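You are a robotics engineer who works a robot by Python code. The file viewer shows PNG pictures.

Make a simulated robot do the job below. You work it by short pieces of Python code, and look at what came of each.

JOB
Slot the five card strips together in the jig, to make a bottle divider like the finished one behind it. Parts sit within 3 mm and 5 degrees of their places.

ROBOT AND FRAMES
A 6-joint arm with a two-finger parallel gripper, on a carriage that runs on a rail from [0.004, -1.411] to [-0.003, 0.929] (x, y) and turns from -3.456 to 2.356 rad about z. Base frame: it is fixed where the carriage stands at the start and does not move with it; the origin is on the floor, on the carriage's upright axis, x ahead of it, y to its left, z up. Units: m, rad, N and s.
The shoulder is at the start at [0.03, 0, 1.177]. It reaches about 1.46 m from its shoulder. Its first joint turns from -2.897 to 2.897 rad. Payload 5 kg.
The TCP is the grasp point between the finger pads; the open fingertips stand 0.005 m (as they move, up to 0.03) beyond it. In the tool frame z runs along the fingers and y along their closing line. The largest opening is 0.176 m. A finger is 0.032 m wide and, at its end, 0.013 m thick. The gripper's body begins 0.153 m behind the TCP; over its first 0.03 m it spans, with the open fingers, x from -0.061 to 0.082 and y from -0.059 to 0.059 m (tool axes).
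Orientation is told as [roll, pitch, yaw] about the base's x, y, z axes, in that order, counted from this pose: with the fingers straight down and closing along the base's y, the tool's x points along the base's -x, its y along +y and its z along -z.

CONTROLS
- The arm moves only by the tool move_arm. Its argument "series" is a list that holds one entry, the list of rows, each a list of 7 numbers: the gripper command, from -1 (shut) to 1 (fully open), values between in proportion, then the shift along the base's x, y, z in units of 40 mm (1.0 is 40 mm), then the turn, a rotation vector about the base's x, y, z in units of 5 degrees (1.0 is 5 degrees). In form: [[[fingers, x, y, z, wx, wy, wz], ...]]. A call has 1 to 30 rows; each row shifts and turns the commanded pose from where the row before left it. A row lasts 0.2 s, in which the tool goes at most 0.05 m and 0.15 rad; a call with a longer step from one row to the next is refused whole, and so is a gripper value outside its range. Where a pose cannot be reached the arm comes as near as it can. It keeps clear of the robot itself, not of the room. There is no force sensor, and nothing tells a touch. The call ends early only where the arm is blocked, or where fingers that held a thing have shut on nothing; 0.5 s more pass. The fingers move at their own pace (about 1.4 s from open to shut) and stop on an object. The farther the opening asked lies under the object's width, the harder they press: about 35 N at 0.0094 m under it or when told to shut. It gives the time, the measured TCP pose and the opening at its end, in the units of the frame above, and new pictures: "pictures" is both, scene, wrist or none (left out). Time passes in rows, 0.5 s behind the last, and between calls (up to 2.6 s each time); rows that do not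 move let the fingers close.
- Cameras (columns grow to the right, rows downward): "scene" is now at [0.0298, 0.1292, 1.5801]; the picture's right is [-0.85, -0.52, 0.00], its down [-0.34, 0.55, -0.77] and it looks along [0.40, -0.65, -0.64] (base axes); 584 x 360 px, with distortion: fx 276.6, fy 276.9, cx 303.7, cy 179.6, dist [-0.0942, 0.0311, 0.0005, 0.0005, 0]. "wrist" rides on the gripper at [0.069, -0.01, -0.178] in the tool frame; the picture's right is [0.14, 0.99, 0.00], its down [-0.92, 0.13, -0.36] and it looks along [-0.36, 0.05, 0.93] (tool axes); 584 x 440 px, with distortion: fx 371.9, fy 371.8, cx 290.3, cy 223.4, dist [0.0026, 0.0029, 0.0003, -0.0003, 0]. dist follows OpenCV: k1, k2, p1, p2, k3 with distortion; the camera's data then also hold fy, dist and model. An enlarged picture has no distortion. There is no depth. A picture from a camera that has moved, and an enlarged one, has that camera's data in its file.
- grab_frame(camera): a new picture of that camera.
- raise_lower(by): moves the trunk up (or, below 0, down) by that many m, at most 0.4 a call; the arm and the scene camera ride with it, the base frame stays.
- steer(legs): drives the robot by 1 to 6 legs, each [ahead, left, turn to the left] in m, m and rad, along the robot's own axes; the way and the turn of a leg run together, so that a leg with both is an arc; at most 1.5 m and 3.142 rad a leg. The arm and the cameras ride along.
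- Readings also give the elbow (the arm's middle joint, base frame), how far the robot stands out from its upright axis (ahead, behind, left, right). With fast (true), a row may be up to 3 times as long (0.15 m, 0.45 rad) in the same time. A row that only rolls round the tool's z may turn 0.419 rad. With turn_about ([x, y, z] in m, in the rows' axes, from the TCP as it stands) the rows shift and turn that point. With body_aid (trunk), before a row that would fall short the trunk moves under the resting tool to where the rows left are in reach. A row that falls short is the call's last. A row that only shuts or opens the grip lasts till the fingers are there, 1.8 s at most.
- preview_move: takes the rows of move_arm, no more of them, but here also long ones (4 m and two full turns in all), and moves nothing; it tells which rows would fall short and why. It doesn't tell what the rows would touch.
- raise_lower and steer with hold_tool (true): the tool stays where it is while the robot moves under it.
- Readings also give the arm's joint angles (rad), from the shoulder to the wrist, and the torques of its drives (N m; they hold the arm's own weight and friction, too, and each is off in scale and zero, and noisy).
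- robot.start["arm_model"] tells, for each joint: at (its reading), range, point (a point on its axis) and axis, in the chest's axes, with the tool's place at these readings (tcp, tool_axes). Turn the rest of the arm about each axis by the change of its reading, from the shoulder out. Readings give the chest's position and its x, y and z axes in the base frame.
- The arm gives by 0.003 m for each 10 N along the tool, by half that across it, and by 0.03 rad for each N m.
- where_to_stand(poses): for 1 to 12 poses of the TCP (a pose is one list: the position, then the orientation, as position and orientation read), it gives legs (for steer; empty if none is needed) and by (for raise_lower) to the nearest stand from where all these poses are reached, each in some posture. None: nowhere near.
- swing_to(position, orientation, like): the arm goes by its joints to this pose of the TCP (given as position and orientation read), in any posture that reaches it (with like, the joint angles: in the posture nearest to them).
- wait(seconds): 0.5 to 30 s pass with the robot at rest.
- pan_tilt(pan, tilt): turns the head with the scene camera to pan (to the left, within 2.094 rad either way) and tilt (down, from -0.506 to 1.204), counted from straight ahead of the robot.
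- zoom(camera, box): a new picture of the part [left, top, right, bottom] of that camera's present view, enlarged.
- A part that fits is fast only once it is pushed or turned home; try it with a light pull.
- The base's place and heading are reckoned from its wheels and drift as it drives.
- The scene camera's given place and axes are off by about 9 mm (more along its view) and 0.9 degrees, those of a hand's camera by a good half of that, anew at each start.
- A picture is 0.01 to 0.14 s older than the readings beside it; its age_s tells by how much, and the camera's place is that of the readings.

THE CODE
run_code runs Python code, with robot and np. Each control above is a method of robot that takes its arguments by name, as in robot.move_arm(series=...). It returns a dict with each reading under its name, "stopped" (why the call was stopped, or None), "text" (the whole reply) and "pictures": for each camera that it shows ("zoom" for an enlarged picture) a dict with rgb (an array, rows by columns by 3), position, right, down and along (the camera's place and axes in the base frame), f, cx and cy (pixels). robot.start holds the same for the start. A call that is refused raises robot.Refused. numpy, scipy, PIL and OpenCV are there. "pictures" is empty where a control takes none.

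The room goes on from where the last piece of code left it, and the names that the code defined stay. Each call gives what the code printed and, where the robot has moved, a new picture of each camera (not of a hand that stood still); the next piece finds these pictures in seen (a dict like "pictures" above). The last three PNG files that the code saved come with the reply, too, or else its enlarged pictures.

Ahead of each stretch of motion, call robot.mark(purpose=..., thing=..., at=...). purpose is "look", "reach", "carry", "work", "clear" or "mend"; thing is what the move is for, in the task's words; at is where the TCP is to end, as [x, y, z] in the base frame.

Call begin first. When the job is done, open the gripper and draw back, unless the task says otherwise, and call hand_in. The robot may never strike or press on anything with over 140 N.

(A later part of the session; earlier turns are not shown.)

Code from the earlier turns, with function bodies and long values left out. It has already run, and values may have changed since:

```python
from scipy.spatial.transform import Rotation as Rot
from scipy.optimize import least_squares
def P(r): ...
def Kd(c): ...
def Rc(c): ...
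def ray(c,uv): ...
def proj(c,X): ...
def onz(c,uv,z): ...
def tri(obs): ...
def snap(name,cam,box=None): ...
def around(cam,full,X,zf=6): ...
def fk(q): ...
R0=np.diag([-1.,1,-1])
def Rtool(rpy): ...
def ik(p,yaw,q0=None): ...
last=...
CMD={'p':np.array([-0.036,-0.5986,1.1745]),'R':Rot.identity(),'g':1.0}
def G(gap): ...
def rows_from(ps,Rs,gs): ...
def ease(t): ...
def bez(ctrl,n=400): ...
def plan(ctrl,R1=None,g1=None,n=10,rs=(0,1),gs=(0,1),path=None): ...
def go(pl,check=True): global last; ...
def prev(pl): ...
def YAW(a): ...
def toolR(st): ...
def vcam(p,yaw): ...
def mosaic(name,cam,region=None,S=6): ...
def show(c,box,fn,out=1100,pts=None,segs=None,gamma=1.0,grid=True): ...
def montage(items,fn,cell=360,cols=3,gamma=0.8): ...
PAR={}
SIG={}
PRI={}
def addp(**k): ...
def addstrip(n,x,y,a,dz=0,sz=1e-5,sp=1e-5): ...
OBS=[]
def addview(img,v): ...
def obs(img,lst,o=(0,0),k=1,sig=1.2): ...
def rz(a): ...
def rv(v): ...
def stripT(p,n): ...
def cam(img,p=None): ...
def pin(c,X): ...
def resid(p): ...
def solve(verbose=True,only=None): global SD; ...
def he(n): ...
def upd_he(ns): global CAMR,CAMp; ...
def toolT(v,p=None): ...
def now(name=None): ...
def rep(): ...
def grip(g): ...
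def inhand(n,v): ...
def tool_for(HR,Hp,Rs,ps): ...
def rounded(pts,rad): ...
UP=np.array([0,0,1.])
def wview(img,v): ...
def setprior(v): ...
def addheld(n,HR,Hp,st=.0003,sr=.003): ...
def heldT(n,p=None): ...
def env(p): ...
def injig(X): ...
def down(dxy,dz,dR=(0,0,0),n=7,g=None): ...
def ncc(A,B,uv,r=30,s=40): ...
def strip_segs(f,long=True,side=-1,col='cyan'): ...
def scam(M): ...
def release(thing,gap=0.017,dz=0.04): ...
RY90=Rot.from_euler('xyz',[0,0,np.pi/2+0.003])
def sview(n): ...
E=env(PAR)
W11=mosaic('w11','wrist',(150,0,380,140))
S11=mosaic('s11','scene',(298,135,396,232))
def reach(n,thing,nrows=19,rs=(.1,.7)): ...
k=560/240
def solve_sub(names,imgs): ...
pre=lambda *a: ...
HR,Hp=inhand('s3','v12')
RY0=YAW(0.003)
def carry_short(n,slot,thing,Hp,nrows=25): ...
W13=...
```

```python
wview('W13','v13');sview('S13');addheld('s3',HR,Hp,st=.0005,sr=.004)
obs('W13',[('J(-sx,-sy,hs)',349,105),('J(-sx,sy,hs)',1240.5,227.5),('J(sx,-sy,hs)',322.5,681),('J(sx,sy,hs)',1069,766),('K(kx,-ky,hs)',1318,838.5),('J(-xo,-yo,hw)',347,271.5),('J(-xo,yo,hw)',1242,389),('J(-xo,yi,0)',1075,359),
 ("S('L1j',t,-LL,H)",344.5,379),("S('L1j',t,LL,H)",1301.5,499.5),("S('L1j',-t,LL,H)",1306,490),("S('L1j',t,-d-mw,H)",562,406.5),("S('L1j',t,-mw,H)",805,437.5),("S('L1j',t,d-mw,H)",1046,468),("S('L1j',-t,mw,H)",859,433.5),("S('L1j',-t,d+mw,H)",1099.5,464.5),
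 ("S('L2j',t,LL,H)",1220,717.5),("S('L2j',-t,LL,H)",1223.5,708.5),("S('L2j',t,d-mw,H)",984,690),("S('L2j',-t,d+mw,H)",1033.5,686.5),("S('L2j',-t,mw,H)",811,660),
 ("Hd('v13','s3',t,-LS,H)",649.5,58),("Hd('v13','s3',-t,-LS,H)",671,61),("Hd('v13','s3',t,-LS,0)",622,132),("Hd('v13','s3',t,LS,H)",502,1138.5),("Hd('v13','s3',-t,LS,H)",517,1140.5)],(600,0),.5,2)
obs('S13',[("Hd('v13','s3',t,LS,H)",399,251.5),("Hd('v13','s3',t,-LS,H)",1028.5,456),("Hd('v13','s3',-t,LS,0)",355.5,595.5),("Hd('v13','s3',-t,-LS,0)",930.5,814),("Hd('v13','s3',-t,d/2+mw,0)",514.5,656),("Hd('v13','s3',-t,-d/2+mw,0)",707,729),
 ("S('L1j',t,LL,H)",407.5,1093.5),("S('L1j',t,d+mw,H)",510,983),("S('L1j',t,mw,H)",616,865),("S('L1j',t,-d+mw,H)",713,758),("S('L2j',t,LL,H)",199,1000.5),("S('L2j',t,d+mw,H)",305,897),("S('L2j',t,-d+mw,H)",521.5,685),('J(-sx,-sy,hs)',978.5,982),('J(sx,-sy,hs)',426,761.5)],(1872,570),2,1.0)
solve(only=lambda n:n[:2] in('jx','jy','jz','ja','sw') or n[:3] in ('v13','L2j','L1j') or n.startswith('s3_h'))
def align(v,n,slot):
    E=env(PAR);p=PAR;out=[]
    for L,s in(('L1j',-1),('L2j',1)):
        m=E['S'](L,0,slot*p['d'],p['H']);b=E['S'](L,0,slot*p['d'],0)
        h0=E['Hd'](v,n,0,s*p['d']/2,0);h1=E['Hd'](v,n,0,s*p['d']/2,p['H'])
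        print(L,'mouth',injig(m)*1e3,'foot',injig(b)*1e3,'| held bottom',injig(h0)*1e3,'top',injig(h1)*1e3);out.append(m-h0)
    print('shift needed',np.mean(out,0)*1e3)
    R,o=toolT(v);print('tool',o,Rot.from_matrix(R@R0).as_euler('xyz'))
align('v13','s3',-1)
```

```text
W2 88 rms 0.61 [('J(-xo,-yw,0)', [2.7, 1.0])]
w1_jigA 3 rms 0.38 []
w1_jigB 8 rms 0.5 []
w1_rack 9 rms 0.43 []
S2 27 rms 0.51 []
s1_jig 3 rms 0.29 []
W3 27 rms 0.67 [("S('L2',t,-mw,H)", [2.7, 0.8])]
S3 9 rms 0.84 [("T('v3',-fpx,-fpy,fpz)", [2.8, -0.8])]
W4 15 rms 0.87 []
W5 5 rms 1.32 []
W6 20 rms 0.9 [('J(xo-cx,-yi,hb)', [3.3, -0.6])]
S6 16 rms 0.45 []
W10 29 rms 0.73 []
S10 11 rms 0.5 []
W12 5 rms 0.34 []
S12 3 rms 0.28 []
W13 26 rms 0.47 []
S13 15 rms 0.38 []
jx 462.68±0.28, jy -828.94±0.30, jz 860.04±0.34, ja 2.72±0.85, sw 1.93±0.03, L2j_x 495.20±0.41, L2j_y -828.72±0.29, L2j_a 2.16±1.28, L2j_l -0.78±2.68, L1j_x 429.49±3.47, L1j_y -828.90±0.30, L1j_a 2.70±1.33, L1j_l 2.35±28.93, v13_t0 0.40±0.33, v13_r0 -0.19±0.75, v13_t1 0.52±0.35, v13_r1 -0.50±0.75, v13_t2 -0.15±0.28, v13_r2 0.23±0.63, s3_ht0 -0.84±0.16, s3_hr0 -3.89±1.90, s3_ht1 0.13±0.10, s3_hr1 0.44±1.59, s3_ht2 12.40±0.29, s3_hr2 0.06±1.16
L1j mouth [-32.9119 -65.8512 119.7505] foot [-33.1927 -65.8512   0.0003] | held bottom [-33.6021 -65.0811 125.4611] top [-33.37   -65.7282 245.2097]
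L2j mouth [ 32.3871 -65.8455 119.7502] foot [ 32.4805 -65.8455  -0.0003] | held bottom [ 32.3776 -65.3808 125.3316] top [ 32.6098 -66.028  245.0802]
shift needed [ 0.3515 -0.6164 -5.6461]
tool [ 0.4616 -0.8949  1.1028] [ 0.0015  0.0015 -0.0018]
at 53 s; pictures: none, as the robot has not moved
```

```python
robot.mark(purpose='carry',thing='first short card strip',at=(CMD['p']+[.0001,-.0005,-.127]).tolist())
go(down((.0001,-.0005),.05,(0,0,.006),n=9));rep()
W14=mosaic('w14','wrist',(240,0,338,440)); S14=mosaic('s14','scene',(312,110,410,220))
print(ncc(W13,W14,(1920,125),30),ncc(W13,W14,(1620,2275),25))
def short_at(slot,dz,dx=0): 
    E=env(PAR);return strip_segs(lambda a,l,h:E['J'](l+dx,slot*PAR['d']-a,h+dz),long=False)
show(scam(S14),(1872,660,2460,1320),'b.png',out=1320,gamma=.8,segs=short_at(-1,.0754,-.0003)); show(W14,(1440,500,2028,1200),'a.png',out=900,gamma=.8)
```

```text
stopped None | t 55.2 pos [0.4613, -0.895, 1.0529] cmd [ 0.462  -0.8951  1.054 ] | ori [0.001, -0.001, 0.007] cmd [0.    0.    0.009] | gap 0.0028
   q [0.415, 0.668, 0.0, 1.611, 0.002, 0.862, -1.021] tau [-0.56, -61.37, -1.07, -17.83, -0.35, 0.04, -0.03] chest [0.0016, -0.1793, 1.1776]
   by camera pose [ 0.4609 -0.8953  1.0542] [-0.0005  0.0014  0.0087] minus cmd (mm, mrad) [-1.0973 -0.2641  0.1761] [-0.4693  1.4455 -0.3268]
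(0, 0, 0.98) (0, 0, 0.94)
b.png px = (1872,660) + shown/2.0000
a.png px = (1440,500) + shown/1.2857
at 55 s; pictures: scene, wrist, b.png, a.png
```

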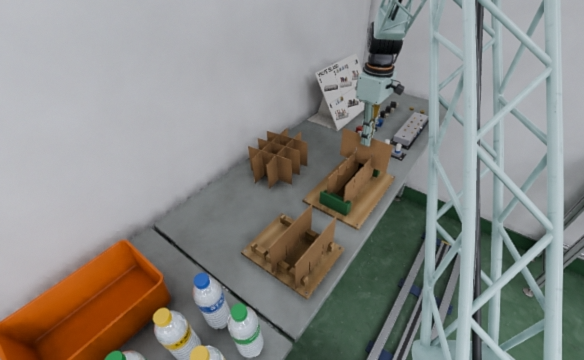

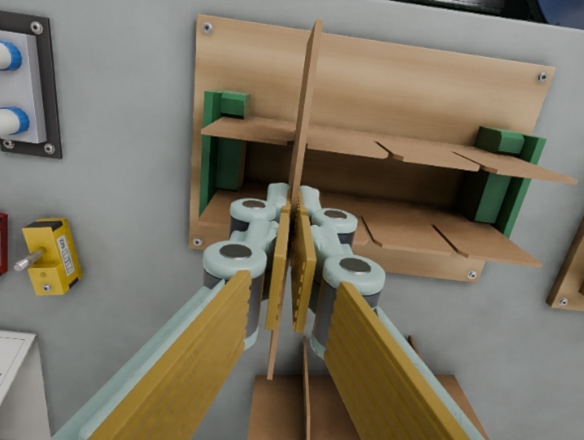

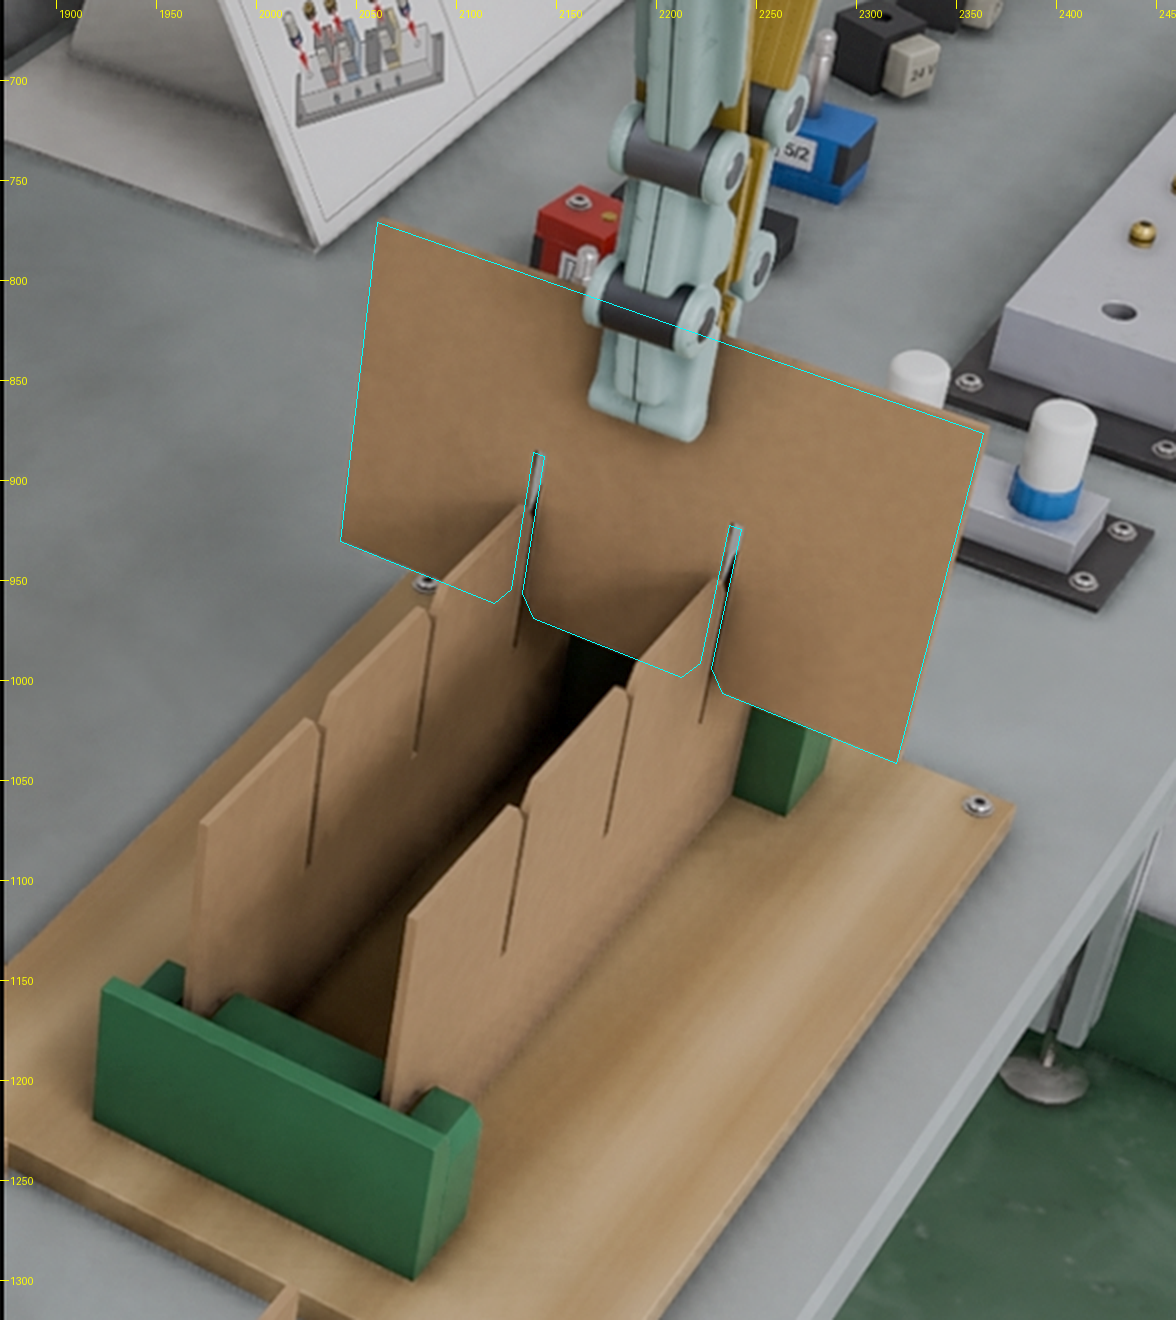

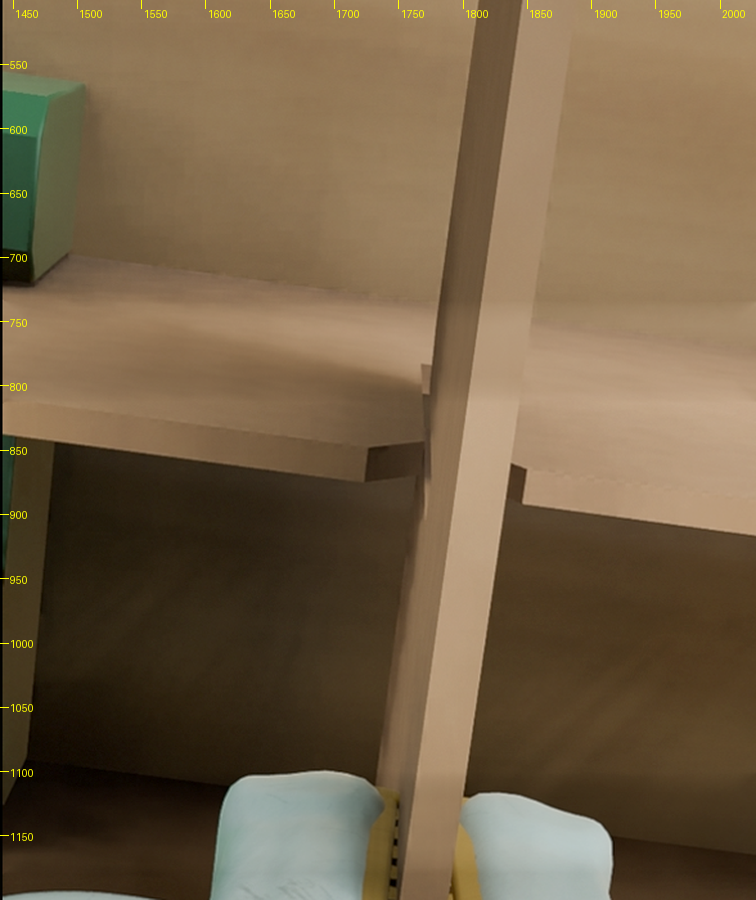

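```python
robot.mark(purpose='work',thing='first short card strip',at=(CMD['p']+[.0004,0,-.0768]).tolist())
go(down((.0004,0),.0768,(0,0,-.004),n=13));rep()
W15=mosaic('w15','wrist',(240,0,338,440)); S15=mosaic('s15','scene',(312,110,410,220))
print(ncc(W13,W15,(1920,125),30),ncc(W13,W15,(1620,2275),25))
show(scam(S15),(1872,660,2460,1320),'b.png',out=1320,gamma=.8,segs=short_at(-1,0,-.0003)); show(W15,(1440,600,2028,1300),'a.png',out=900,gamma=.8)
```

```text
stopped None | t 58.1 pos [0.462, -0.8964, 0.9772] cmd [ 0.4624 -0.8951  0.9772] | ori [0.001, -0.001, 0.007] cmd [0.    0.    0.005] | gap 0.0028
   q [0.415, 0.744, 0.0, 1.651, 0.002, 0.749, -1.021] tau [0.0, -63.63, -1.26, -15.12, -0.01, -0.06, -0.4] chest [0.0016, -0.1792, 1.1776]
   by camera pose [ 0.4615 -0.8968  0.9772] [0.0008 0.0019 0.0072] minus cmd (mm, mrad) [-0.8582 -1.7377 -0.0406] [0.7929 1.8621 2.2463]
(0, 0, 0.82) (0, 0, 0.9)
b.png px = (1872,660) + shown/2.0000
a.png px = (1440,600) + shown/1.2857
at 58 s; pictures: scene, wrist, b.png, a.png
```

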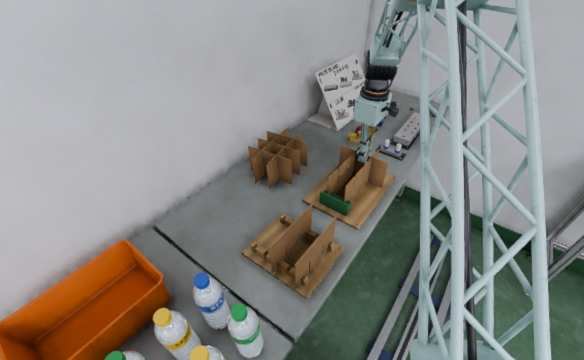

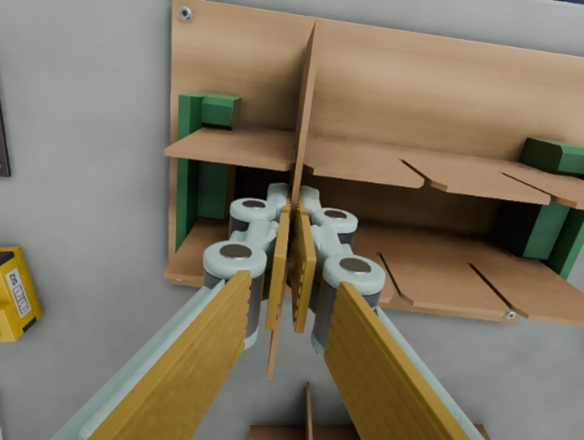

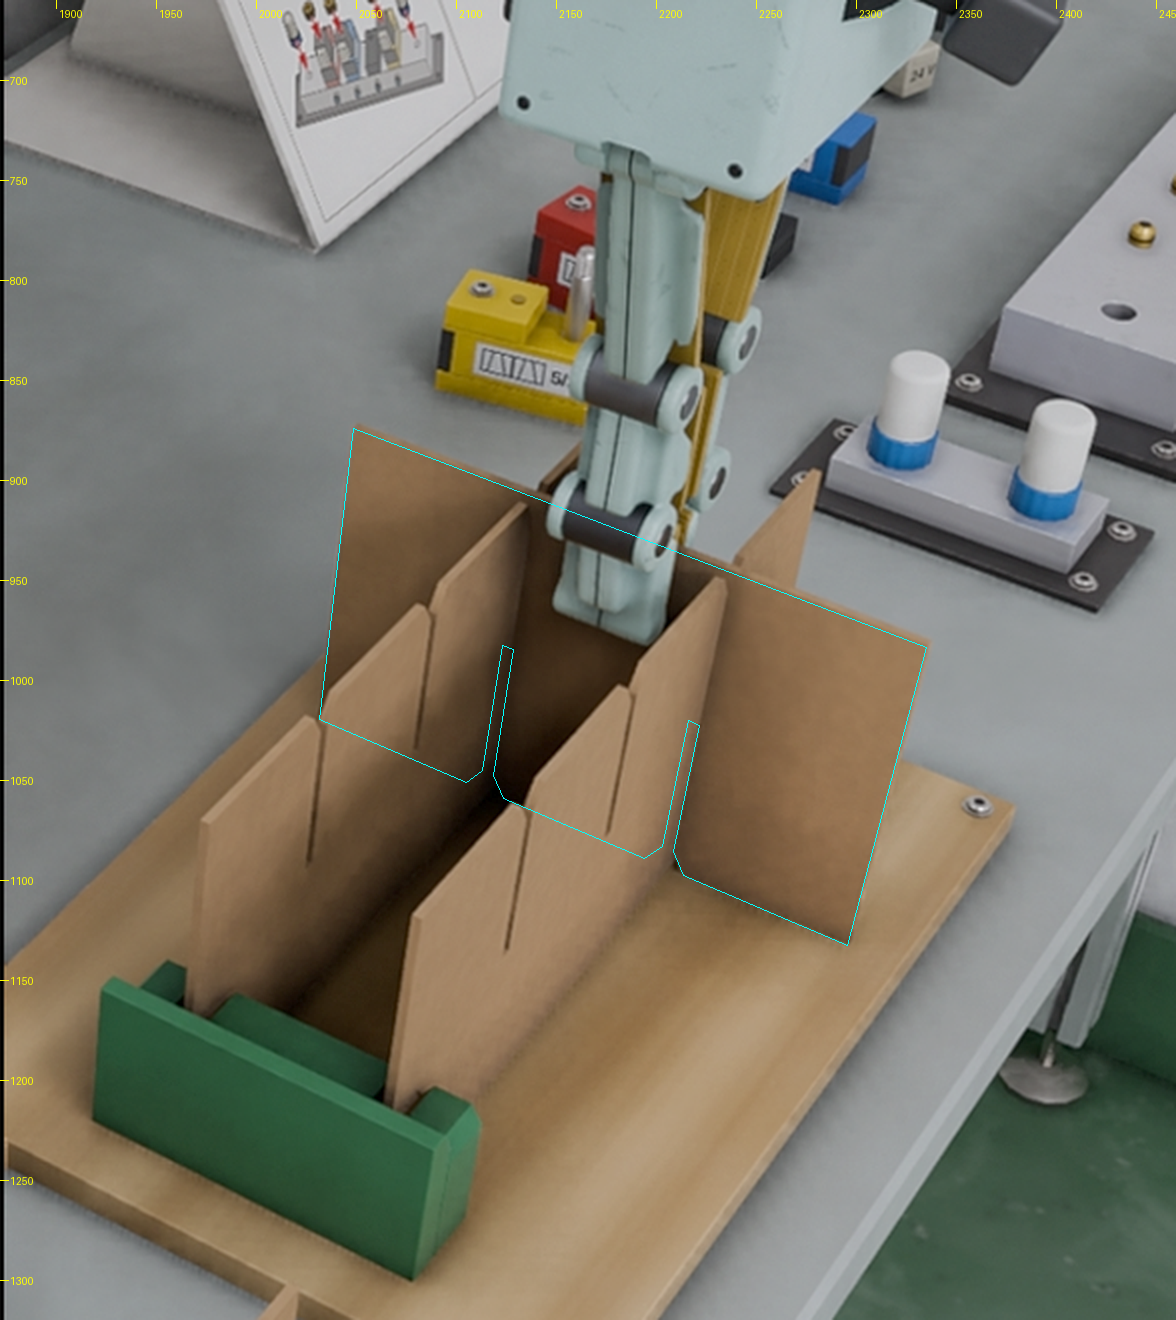

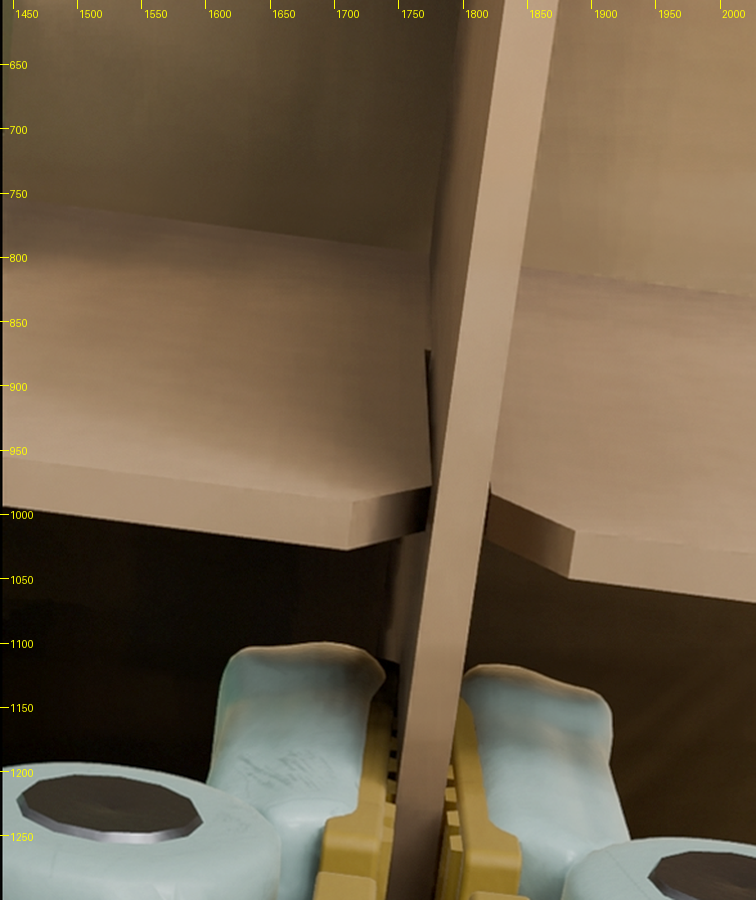

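```python
release('first short card strip',dz=0.043)
RY90=YAW(np.pi/2+0.005)
if reach('s2','second short card strip',nrows=21,rs=(.04,.85)):
    W16=mosaic('w16','wrist',(240,0,338,440)); S16=mosaic('s16','scene',(298,135,396,232))
    print(ncc(W13,W16,(1920,125),30),ncc(W13,W16,(1620,2275),25))
    montage([(W16,(1930,120),120,'-end'),(W16,(1750,1300),250,'mid'),(W16,(1620,2230),120,'+end')],'a.png',cell=560,cols=2)
    show(scam(S16),(1770,800,2370,1392),'b.png',out=1200,gamma=.8,segs=short_at(-1,0))
```

```text
stopped None | t 59.8 pos [0.4619, -0.8942, 1.0205] cmd [ 0.4624 -0.8951  1.0202] | ori [0.0, -0.001, 0.007] cmd [0.    0.    0.005] | gap 0.0167
   q [0.415, 0.7, 0.0, 1.632, 0.002, 0.81, -1.021] tau [0.0, -62.43, -0.81, -17.23, -0.23, 0.04, -0.09] chest [0.0016, -0.1792, 1.1776]
[ 0.4717 -0.4691  0.978 ]
max step 0.03573513056405496 0.13841349453121837
every row is in reach
stopped None | t 64.3 pos [0.4725, -0.4698, 0.9777] cmd [ 0.4717 -0.4691  0.978 ] | ori [0.002, 0.005, 1.572] cmd [0.     0.     1.5758] | gap 0.0167
   q [-0.051, 0.457, 0.0, 2.351, -0.01, 0.333, -2.107] tau [-0.8, -41.68, -1.71, -8.57, -0.31, 0.07, -0.04] chest [0.0016, -0.1793, 1.1776]
   by camera pose [ 0.4716 -0.4695  0.9775] [0.0009 0.0039 1.5702] minus cmd (mm, mrad) [-0.0484 -0.386  -0.4844] [-3.9126  0.8811 -5.6206]
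(8, 10, 0.94) (13, 4, 0.92)
b.png px = (1770,800) + shown/2.0000
at 64 s; pictures: scene, wrist, a.png, b.png
```

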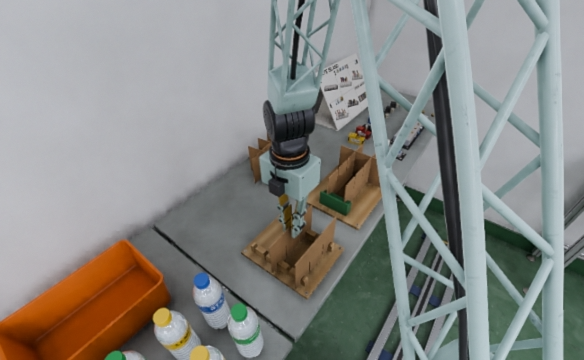

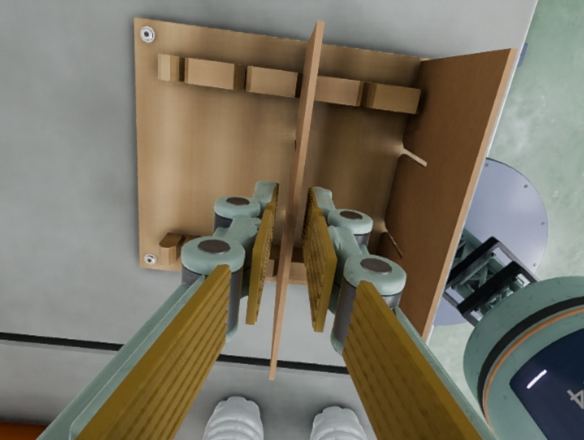

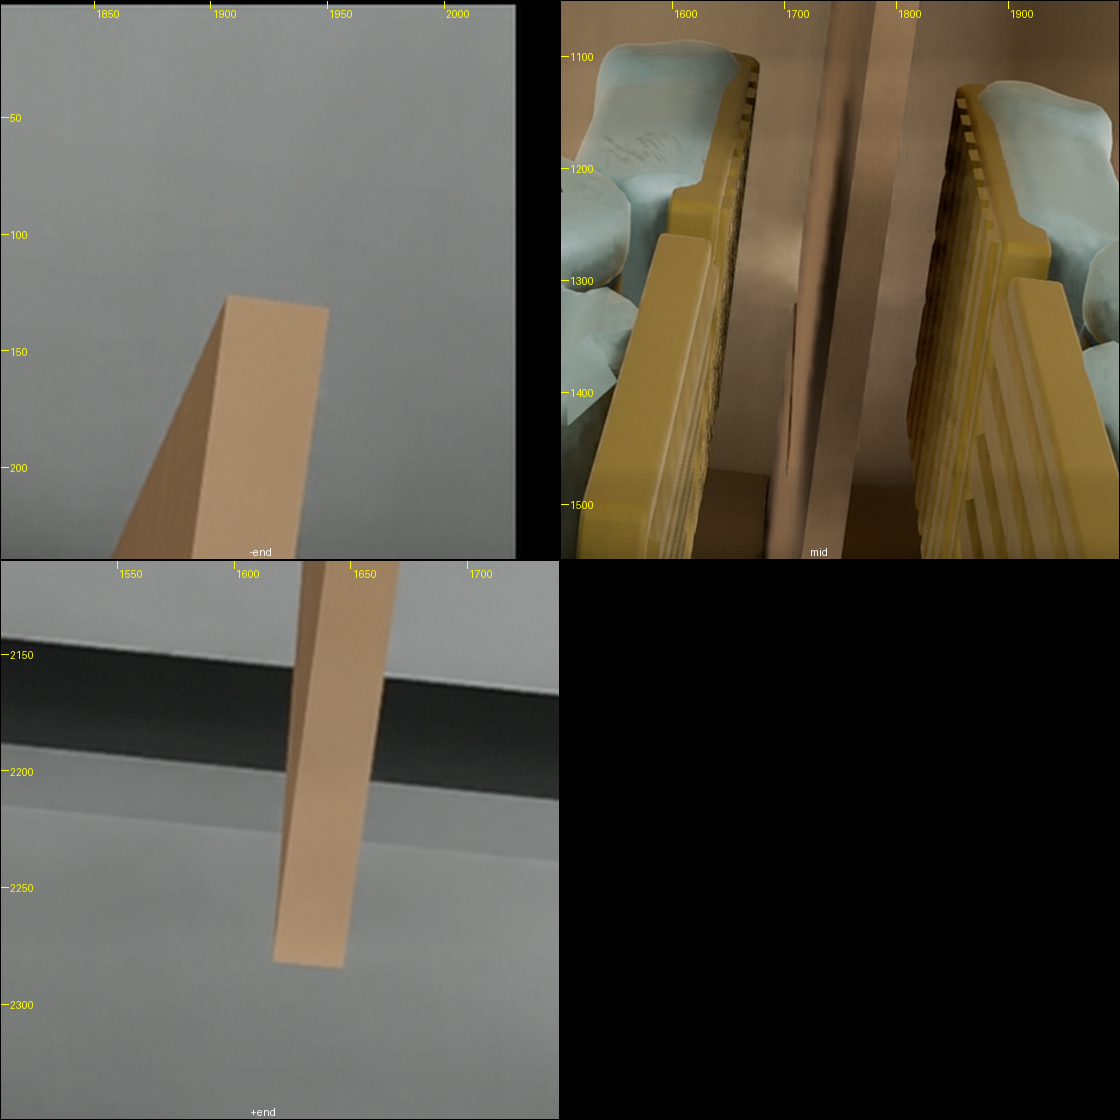

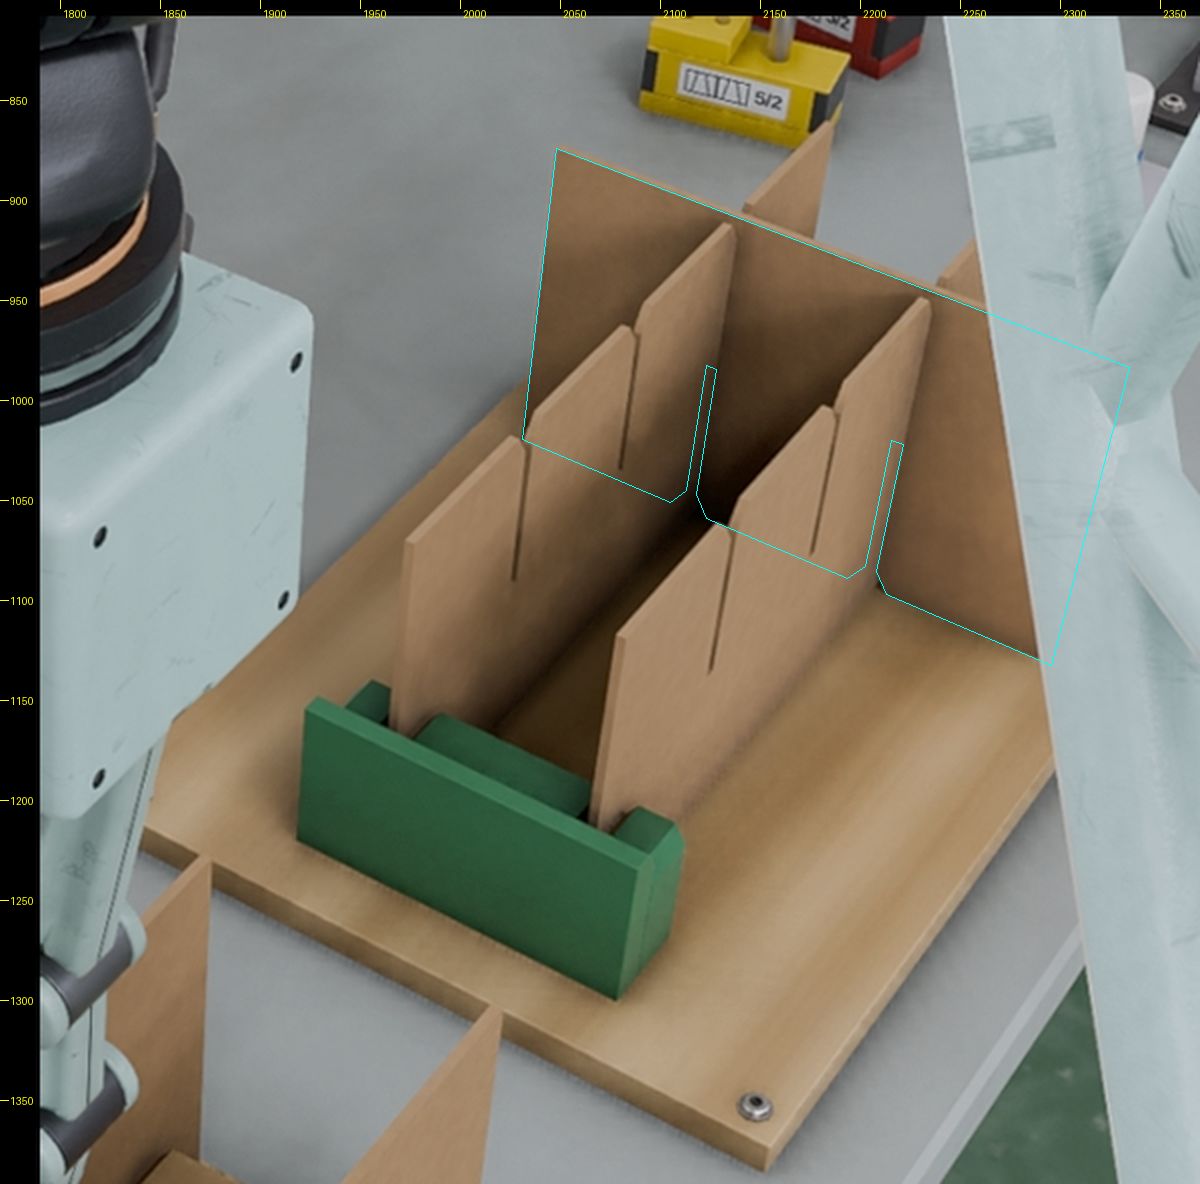

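```python
wview('W16','v16')
obs('W16',[("S('s2',t,-LS,H)",227,294),("S('s2',-t,-LS,H)",330,308.5)],(1810,0),k,1.2)
obs('W16',[("S('s2',t,LS,H)",273,961-560),("S('s2',-t,LS,H)",343.5,968.5-560)],(1500,2110),k,1.2)
obs('W16',[("K(kx,-ky,hs)",147,33.5),("K(kx,ky,hs)",150,260)],(0,0),1/6,4)
solve_sub(pre('v16_'),['W16'])
HR,Hp=inhand('s2','v16');print(HR,Hp)
grip(-1.0)
RY0=YAW(0.006)
Hq=Hp+HR@[0,0,.06];Hq[2]=Hp[2]
if carry_short('s2',0,'second short card strip',Hq+[.0003,0,0],nrows=24):
    W17=mosaic('w17','wrist',(130,0,500,400)); S17=mosaic('s17','scene',(303,100,401,232))
    show(W17,(600,0,3100,2400),'a.png',out=1250,gamma=.8); show(S17,(1812,620,2412,1392),'b.png',out=1544,gamma=.8)
```

```text
rms 0.64 []
v16_t0 0.90±0.16, v16_r0 -0.67±0.86, v16_t1 -0.68±0.18, v16_r1 -0.09±0.87, v16_t2 0.26±0.16, v16_r2 1.26±0.47
[[-0.003  -1.      0.0046]
 [-1.      0.003   0.0029]
 [-0.003  -0.0046 -1.    ]] [-0.0017  0.0007  0.1179]
stopped None | t 65.1 pos [0.4724, -0.4697, 0.9776] cmd [ 0.4717 -0.4691  0.978 ] | ori [0.002, 0.005, 1.572] cmd [0.     0.     1.5758] | gap 0.0029
   q [-0.051, 0.457, 0.0, 2.351, -0.01, 0.333, -2.107] tau [0.11, -42.13, -1.31, -8.94, -0.38, 0.08, -0.07] chest [0.0016, -0.1793, 1.1776]
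target [ 0.4615 -0.8287  0.978 ]
max step 0.03140424881389385 0.14564241339902606
every row is in reach
stopped None | t 70.2 pos [0.4625, -0.8288, 1.1039] cmd [ 0.4615 -0.8287  1.105 ] | ori [0.002, 0.003, 0.004] cmd [0.    0.    0.006] | gap 0.0029
   q [0.37, 0.555, 0.0, 1.714, -0.002, 0.874, -0.97] tau [-0.01, -56.49, -0.58, -17.6, -0.4, 0.07, -0.18] chest [0.0017, -0.1792, 1.1776]
   by camera pose [ 0.4622 -0.8296  1.1056] [0.0009 0.0028 0.0052] minus cmd (mm, mrad) [ 0.6241 -0.8895  0.616 ] [ 0.9153  2.7638 -0.7572]
a.png px = (600,0) + shown/0.5000
b.png px = (1812,620) + shown/2.0000
at 70 s; pictures: scene, wrist, a.png, b.png
```

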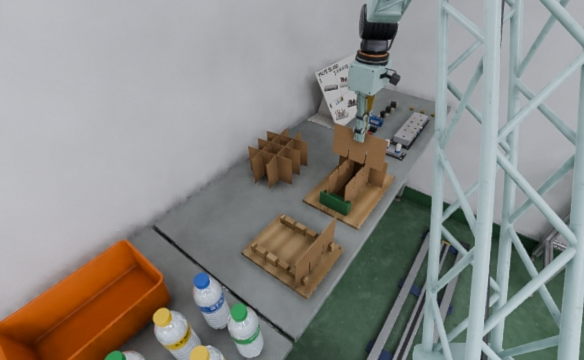

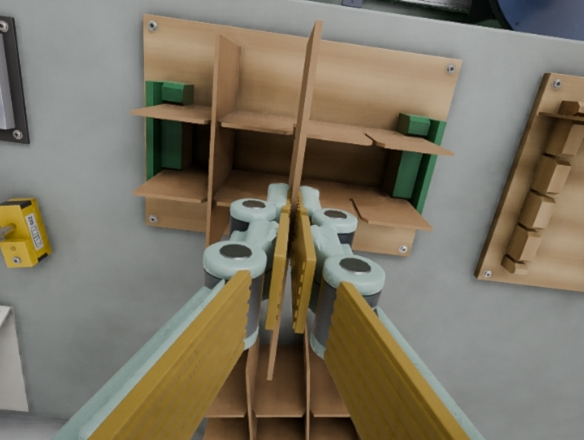

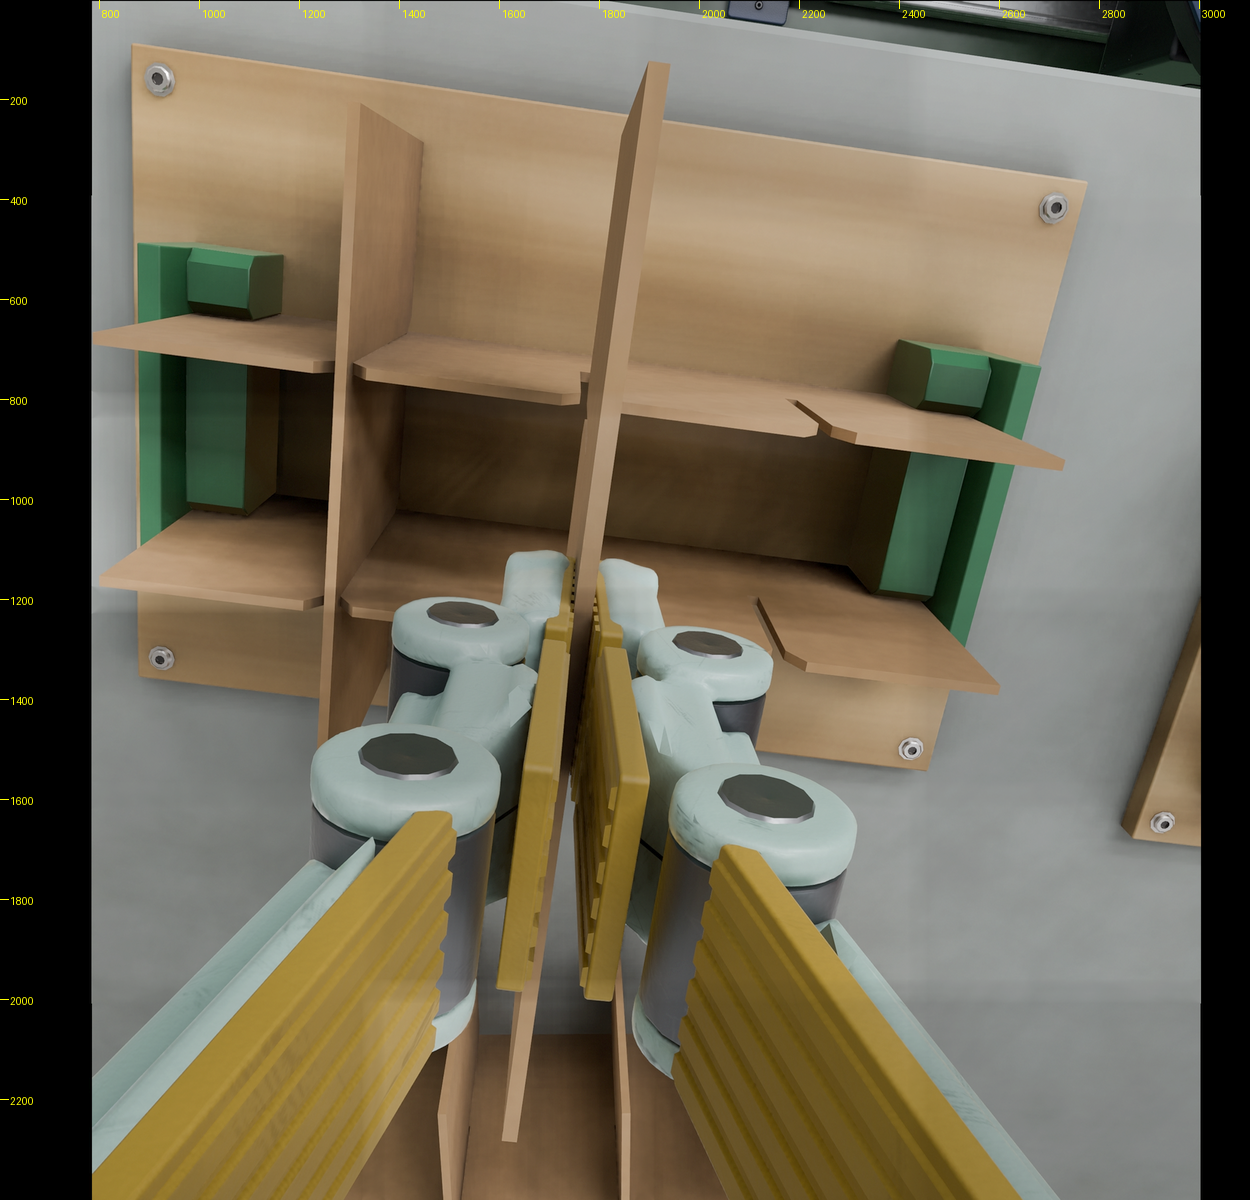

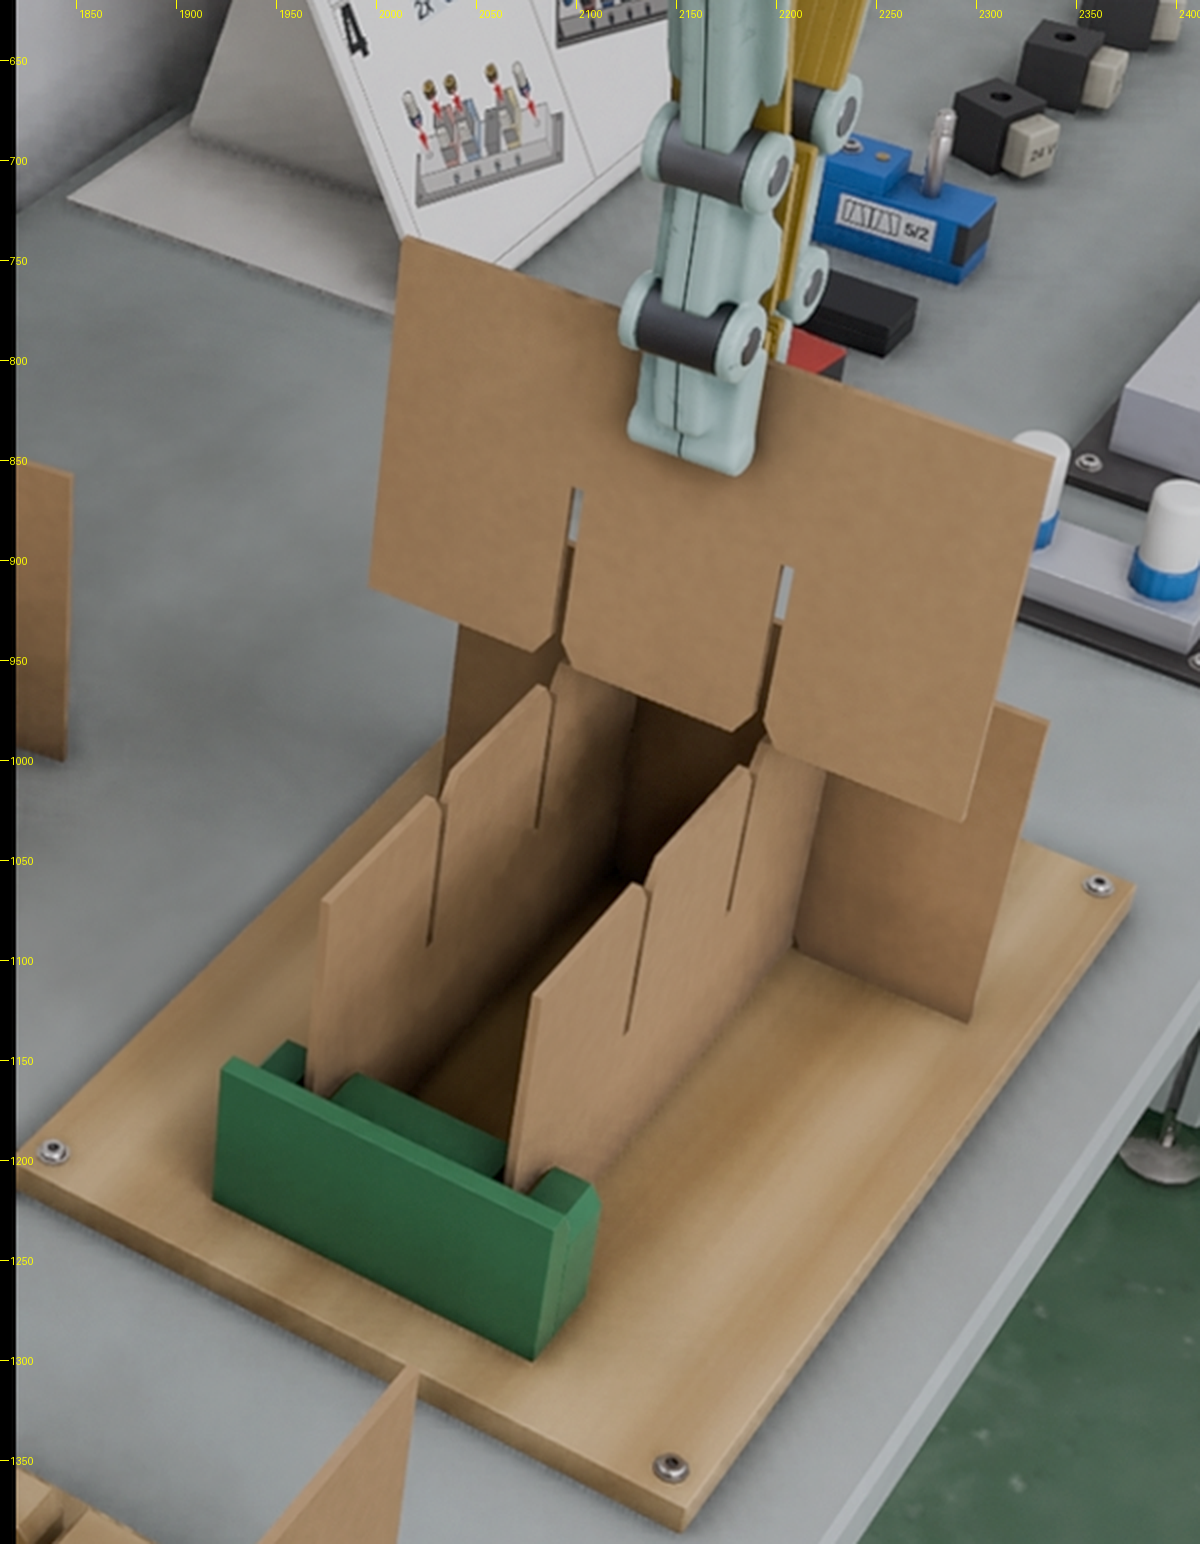

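```python
wview('W17','v17');sview('S17');addheld('s2',HR,Hp,st=.0005,sr=.004)
def newlong(sfx):
    E=env(PAR)
    for L,s in(('L1',-1),('L2',1)):
        X=E['J'](s*PAR['xg'],0,0);addstrip(L+sfx,X[0],X[1],PAR['ja']);SIG[L+sfx+'_x']=.0005
newlong('k')
obs('W17',[('J(-sx,-sy,hs)',157,78),('J(-sx,sy,hs)',1056,207.5),('J(sx,-sy,hs)',159.5,659.5),('J(sx,sy,hs)',912,750.5),('K(kx,-ky,hs)',1165,824.5),('J(-xo,-yo,hw)',138,242.5),('J(-xo,yo,hw)',1041.5,367),('J(-xo,yi,0)',899.5,339),
 ("S('L1k',t,LL,H)",1062,470.5),("S('L1k',-t,LL,H)",1065.5,460.5),("S('L1k',t,-d-mw,H)",313.5,372.5),("S('L1k',t,-mw,H)",561,405),("S('L1k',t,d-mw,H)",803.5,437.5),("S('L1k',-t,d+mw,H)",857,433.5),
 ("S('L2k',t,LL,H)",997,695),("S('L2k',-t,LL,H)",1000,685.5),("S('L2k',-t,d+mw,H)",807.5,661.5),("S('L2k',t,-LL,H)",100.5,586),("S('L2k',t,-d-mw,H)",303.5,610),
 ("Hd('v17','s2',t,-LS,H)",649,61),("Hd('v17','s2',-t,-LS,H)",670.5,64),("Hd('v17','s2',t,-LS,0)",621.5,136),("Hd('v17','s2',t,LS,H)",501.5,1140.5),("Hd('v17','s2',-t,LS,H)",517,1142.5)],(600,0),.5,2)
obs('S17',[("Hd('v17','s2',t,LS,H)",405,234),("Hd('v17','s2',t,-LS,H)",1056,456.5),("Hd('v17','s2',-t,LS,0)",368.5,586),("Hd('v17','s2',-t,-LS,0)",963,822.5),("Hd('v17','s2',-t,d/2+mw,0)",532.5,652.5),("Hd('v17','s2',-t,-d/2+mw,0)",732,731.5),
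 ("S('L1k',t,LL,H)",532,991.5),("S('L1k',t,d+mw,H)",633,882),("S('L1k',t,mw,H)",739.5,763.5),("S('L2k',t,LL,H)",321,898.5),("S('L2k',t,d+mw,H)",427,794),("S('L2k',t,mw,H)",540,684)],(1812,620),2,1.0)
solve_sub(pre('v17_','L1k','L2k','s2_h'),['W17','S17'])
def align(v,n,slot,sfx):
    E=env(PAR);p=PAR;out=[]
    for L,s in(('L1'+sfx,-1),('L2'+sfx,1)):
        m=E['S'](L,0,slot*p['d'],p['H']);b=E['S'](L,0,slot*p['d'],0)
        h0=E['Hd'](v,n,0,s*p['d']/2,0);h1=E['Hd'](v,n,0,s*p['d']/2,p['H'])
        print(L,'mouth',injig(m)*1e3,'foot',injig(b)*1e3,'| held bottom',injig(h0)*1e3,'top',injig(h1)*1e3);out.append(m-h0)
    print('shift needed',np.mean(out,0)*1e3)
    R,o=toolT(v);print('tool',o,Rot.from_matrix(R@R0).as_euler('xyz'))
align('v17','s2',0,'k')
```

```text
rms 0.47 []
v17_t0 -0.70±0.26, v17_r0 0.21±0.67, v17_t1 -0.02±0.30, v17_r1 0.78±0.67, v17_t2 -1.07±0.17, v17_r2 -0.88±0.56, s2_ht0 -1.18±0.08, s2_hr0 -3.42±1.77, s2_ht1 0.14±0.08, s2_hr1 -3.54±1.44, s2_ht2 12.67±0.17, s2_hr2 0.03±0.84, L1k_x 429.70±0.50, L1k_y -830.07±0.17, L1k_a 4.21±1.52, L1k_l -3.18±4.35, L2k_x 495.65±0.50, L2k_y -829.66±0.17, L2k_a 5.05±1.35, L2k_l 0.39±4.36
L1k mouth [-33.3665  -1.0418 119.7499] foot [-32.9855  -1.0413   0.    ] | held bottom [-33.2207  -0.1474 126.7681] top [-33.2205  -0.6939 246.5173]
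L2k mouth [ 33.0151  -0.8109 119.7505] foot [32.9685 -0.811   0.    ] | held bottom [ 32.7598  -0.0413 126.7684] top [ 32.76    -0.5878 246.5177]
shift needed [ 0.057  -0.8319 -7.018 ]
tool [ 0.4613 -0.8297  1.1045] [0.0011 0.0035 0.0044]
at 70 s; pictures: none, as the robot has not moved
```

```python
robot.mark(purpose='carry',thing='second short card strip',at=(CMD['p']+[0,-.0003,-.128]).tolist())
go(down((0,-.0003),.128,n=20));rep()
W18=mosaic('w18','wrist',(240,0,338,440)); S18=mosaic('s18','scene',(303,120,401,232))
print(ncc(W17,W18,(1920,130),30),ncc(W17,W18,(1620,2278),25))
show(scam(S18),(1812,720,2412,1392),'b.png',out=1344,gamma=.8,segs=short_at(0,0)); show(W18,(1440,600,2028,1300),'a.png',out=900,gamma=.8)
```

```text
stopped None | t 74.4 pos [0.462, -0.8304, 0.9771] cmd [ 0.4615 -0.829   0.977 ] | ori [-0.003, 0.0, 0.005] cmd [0.    0.    0.006] | gap 0.0029
   q [0.368, 0.681, 0.0, 1.798, -0.003, 0.66, -0.967] tau [-0.75, -57.35, -1.06, -14.88, -1.17, 0.36, 0.55] chest [0.0016, -0.1791, 1.1776]
   by camera pose [ 0.4618 -0.8287  0.9765] [-0.0036  0.002   0.0045] minus cmd (mm, mrad) [ 0.2782  0.3537 -0.468 ] [-3.6253  1.9311 -1.4725]
(0, 2, 0.78) (0, -1, 0.93)
b.png px = (1812,720) + shown/2.0000
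a.png px = (1440,600) + shown/1.2857
at 74 s; pictures: scene, wrist, b.png, a.png
```

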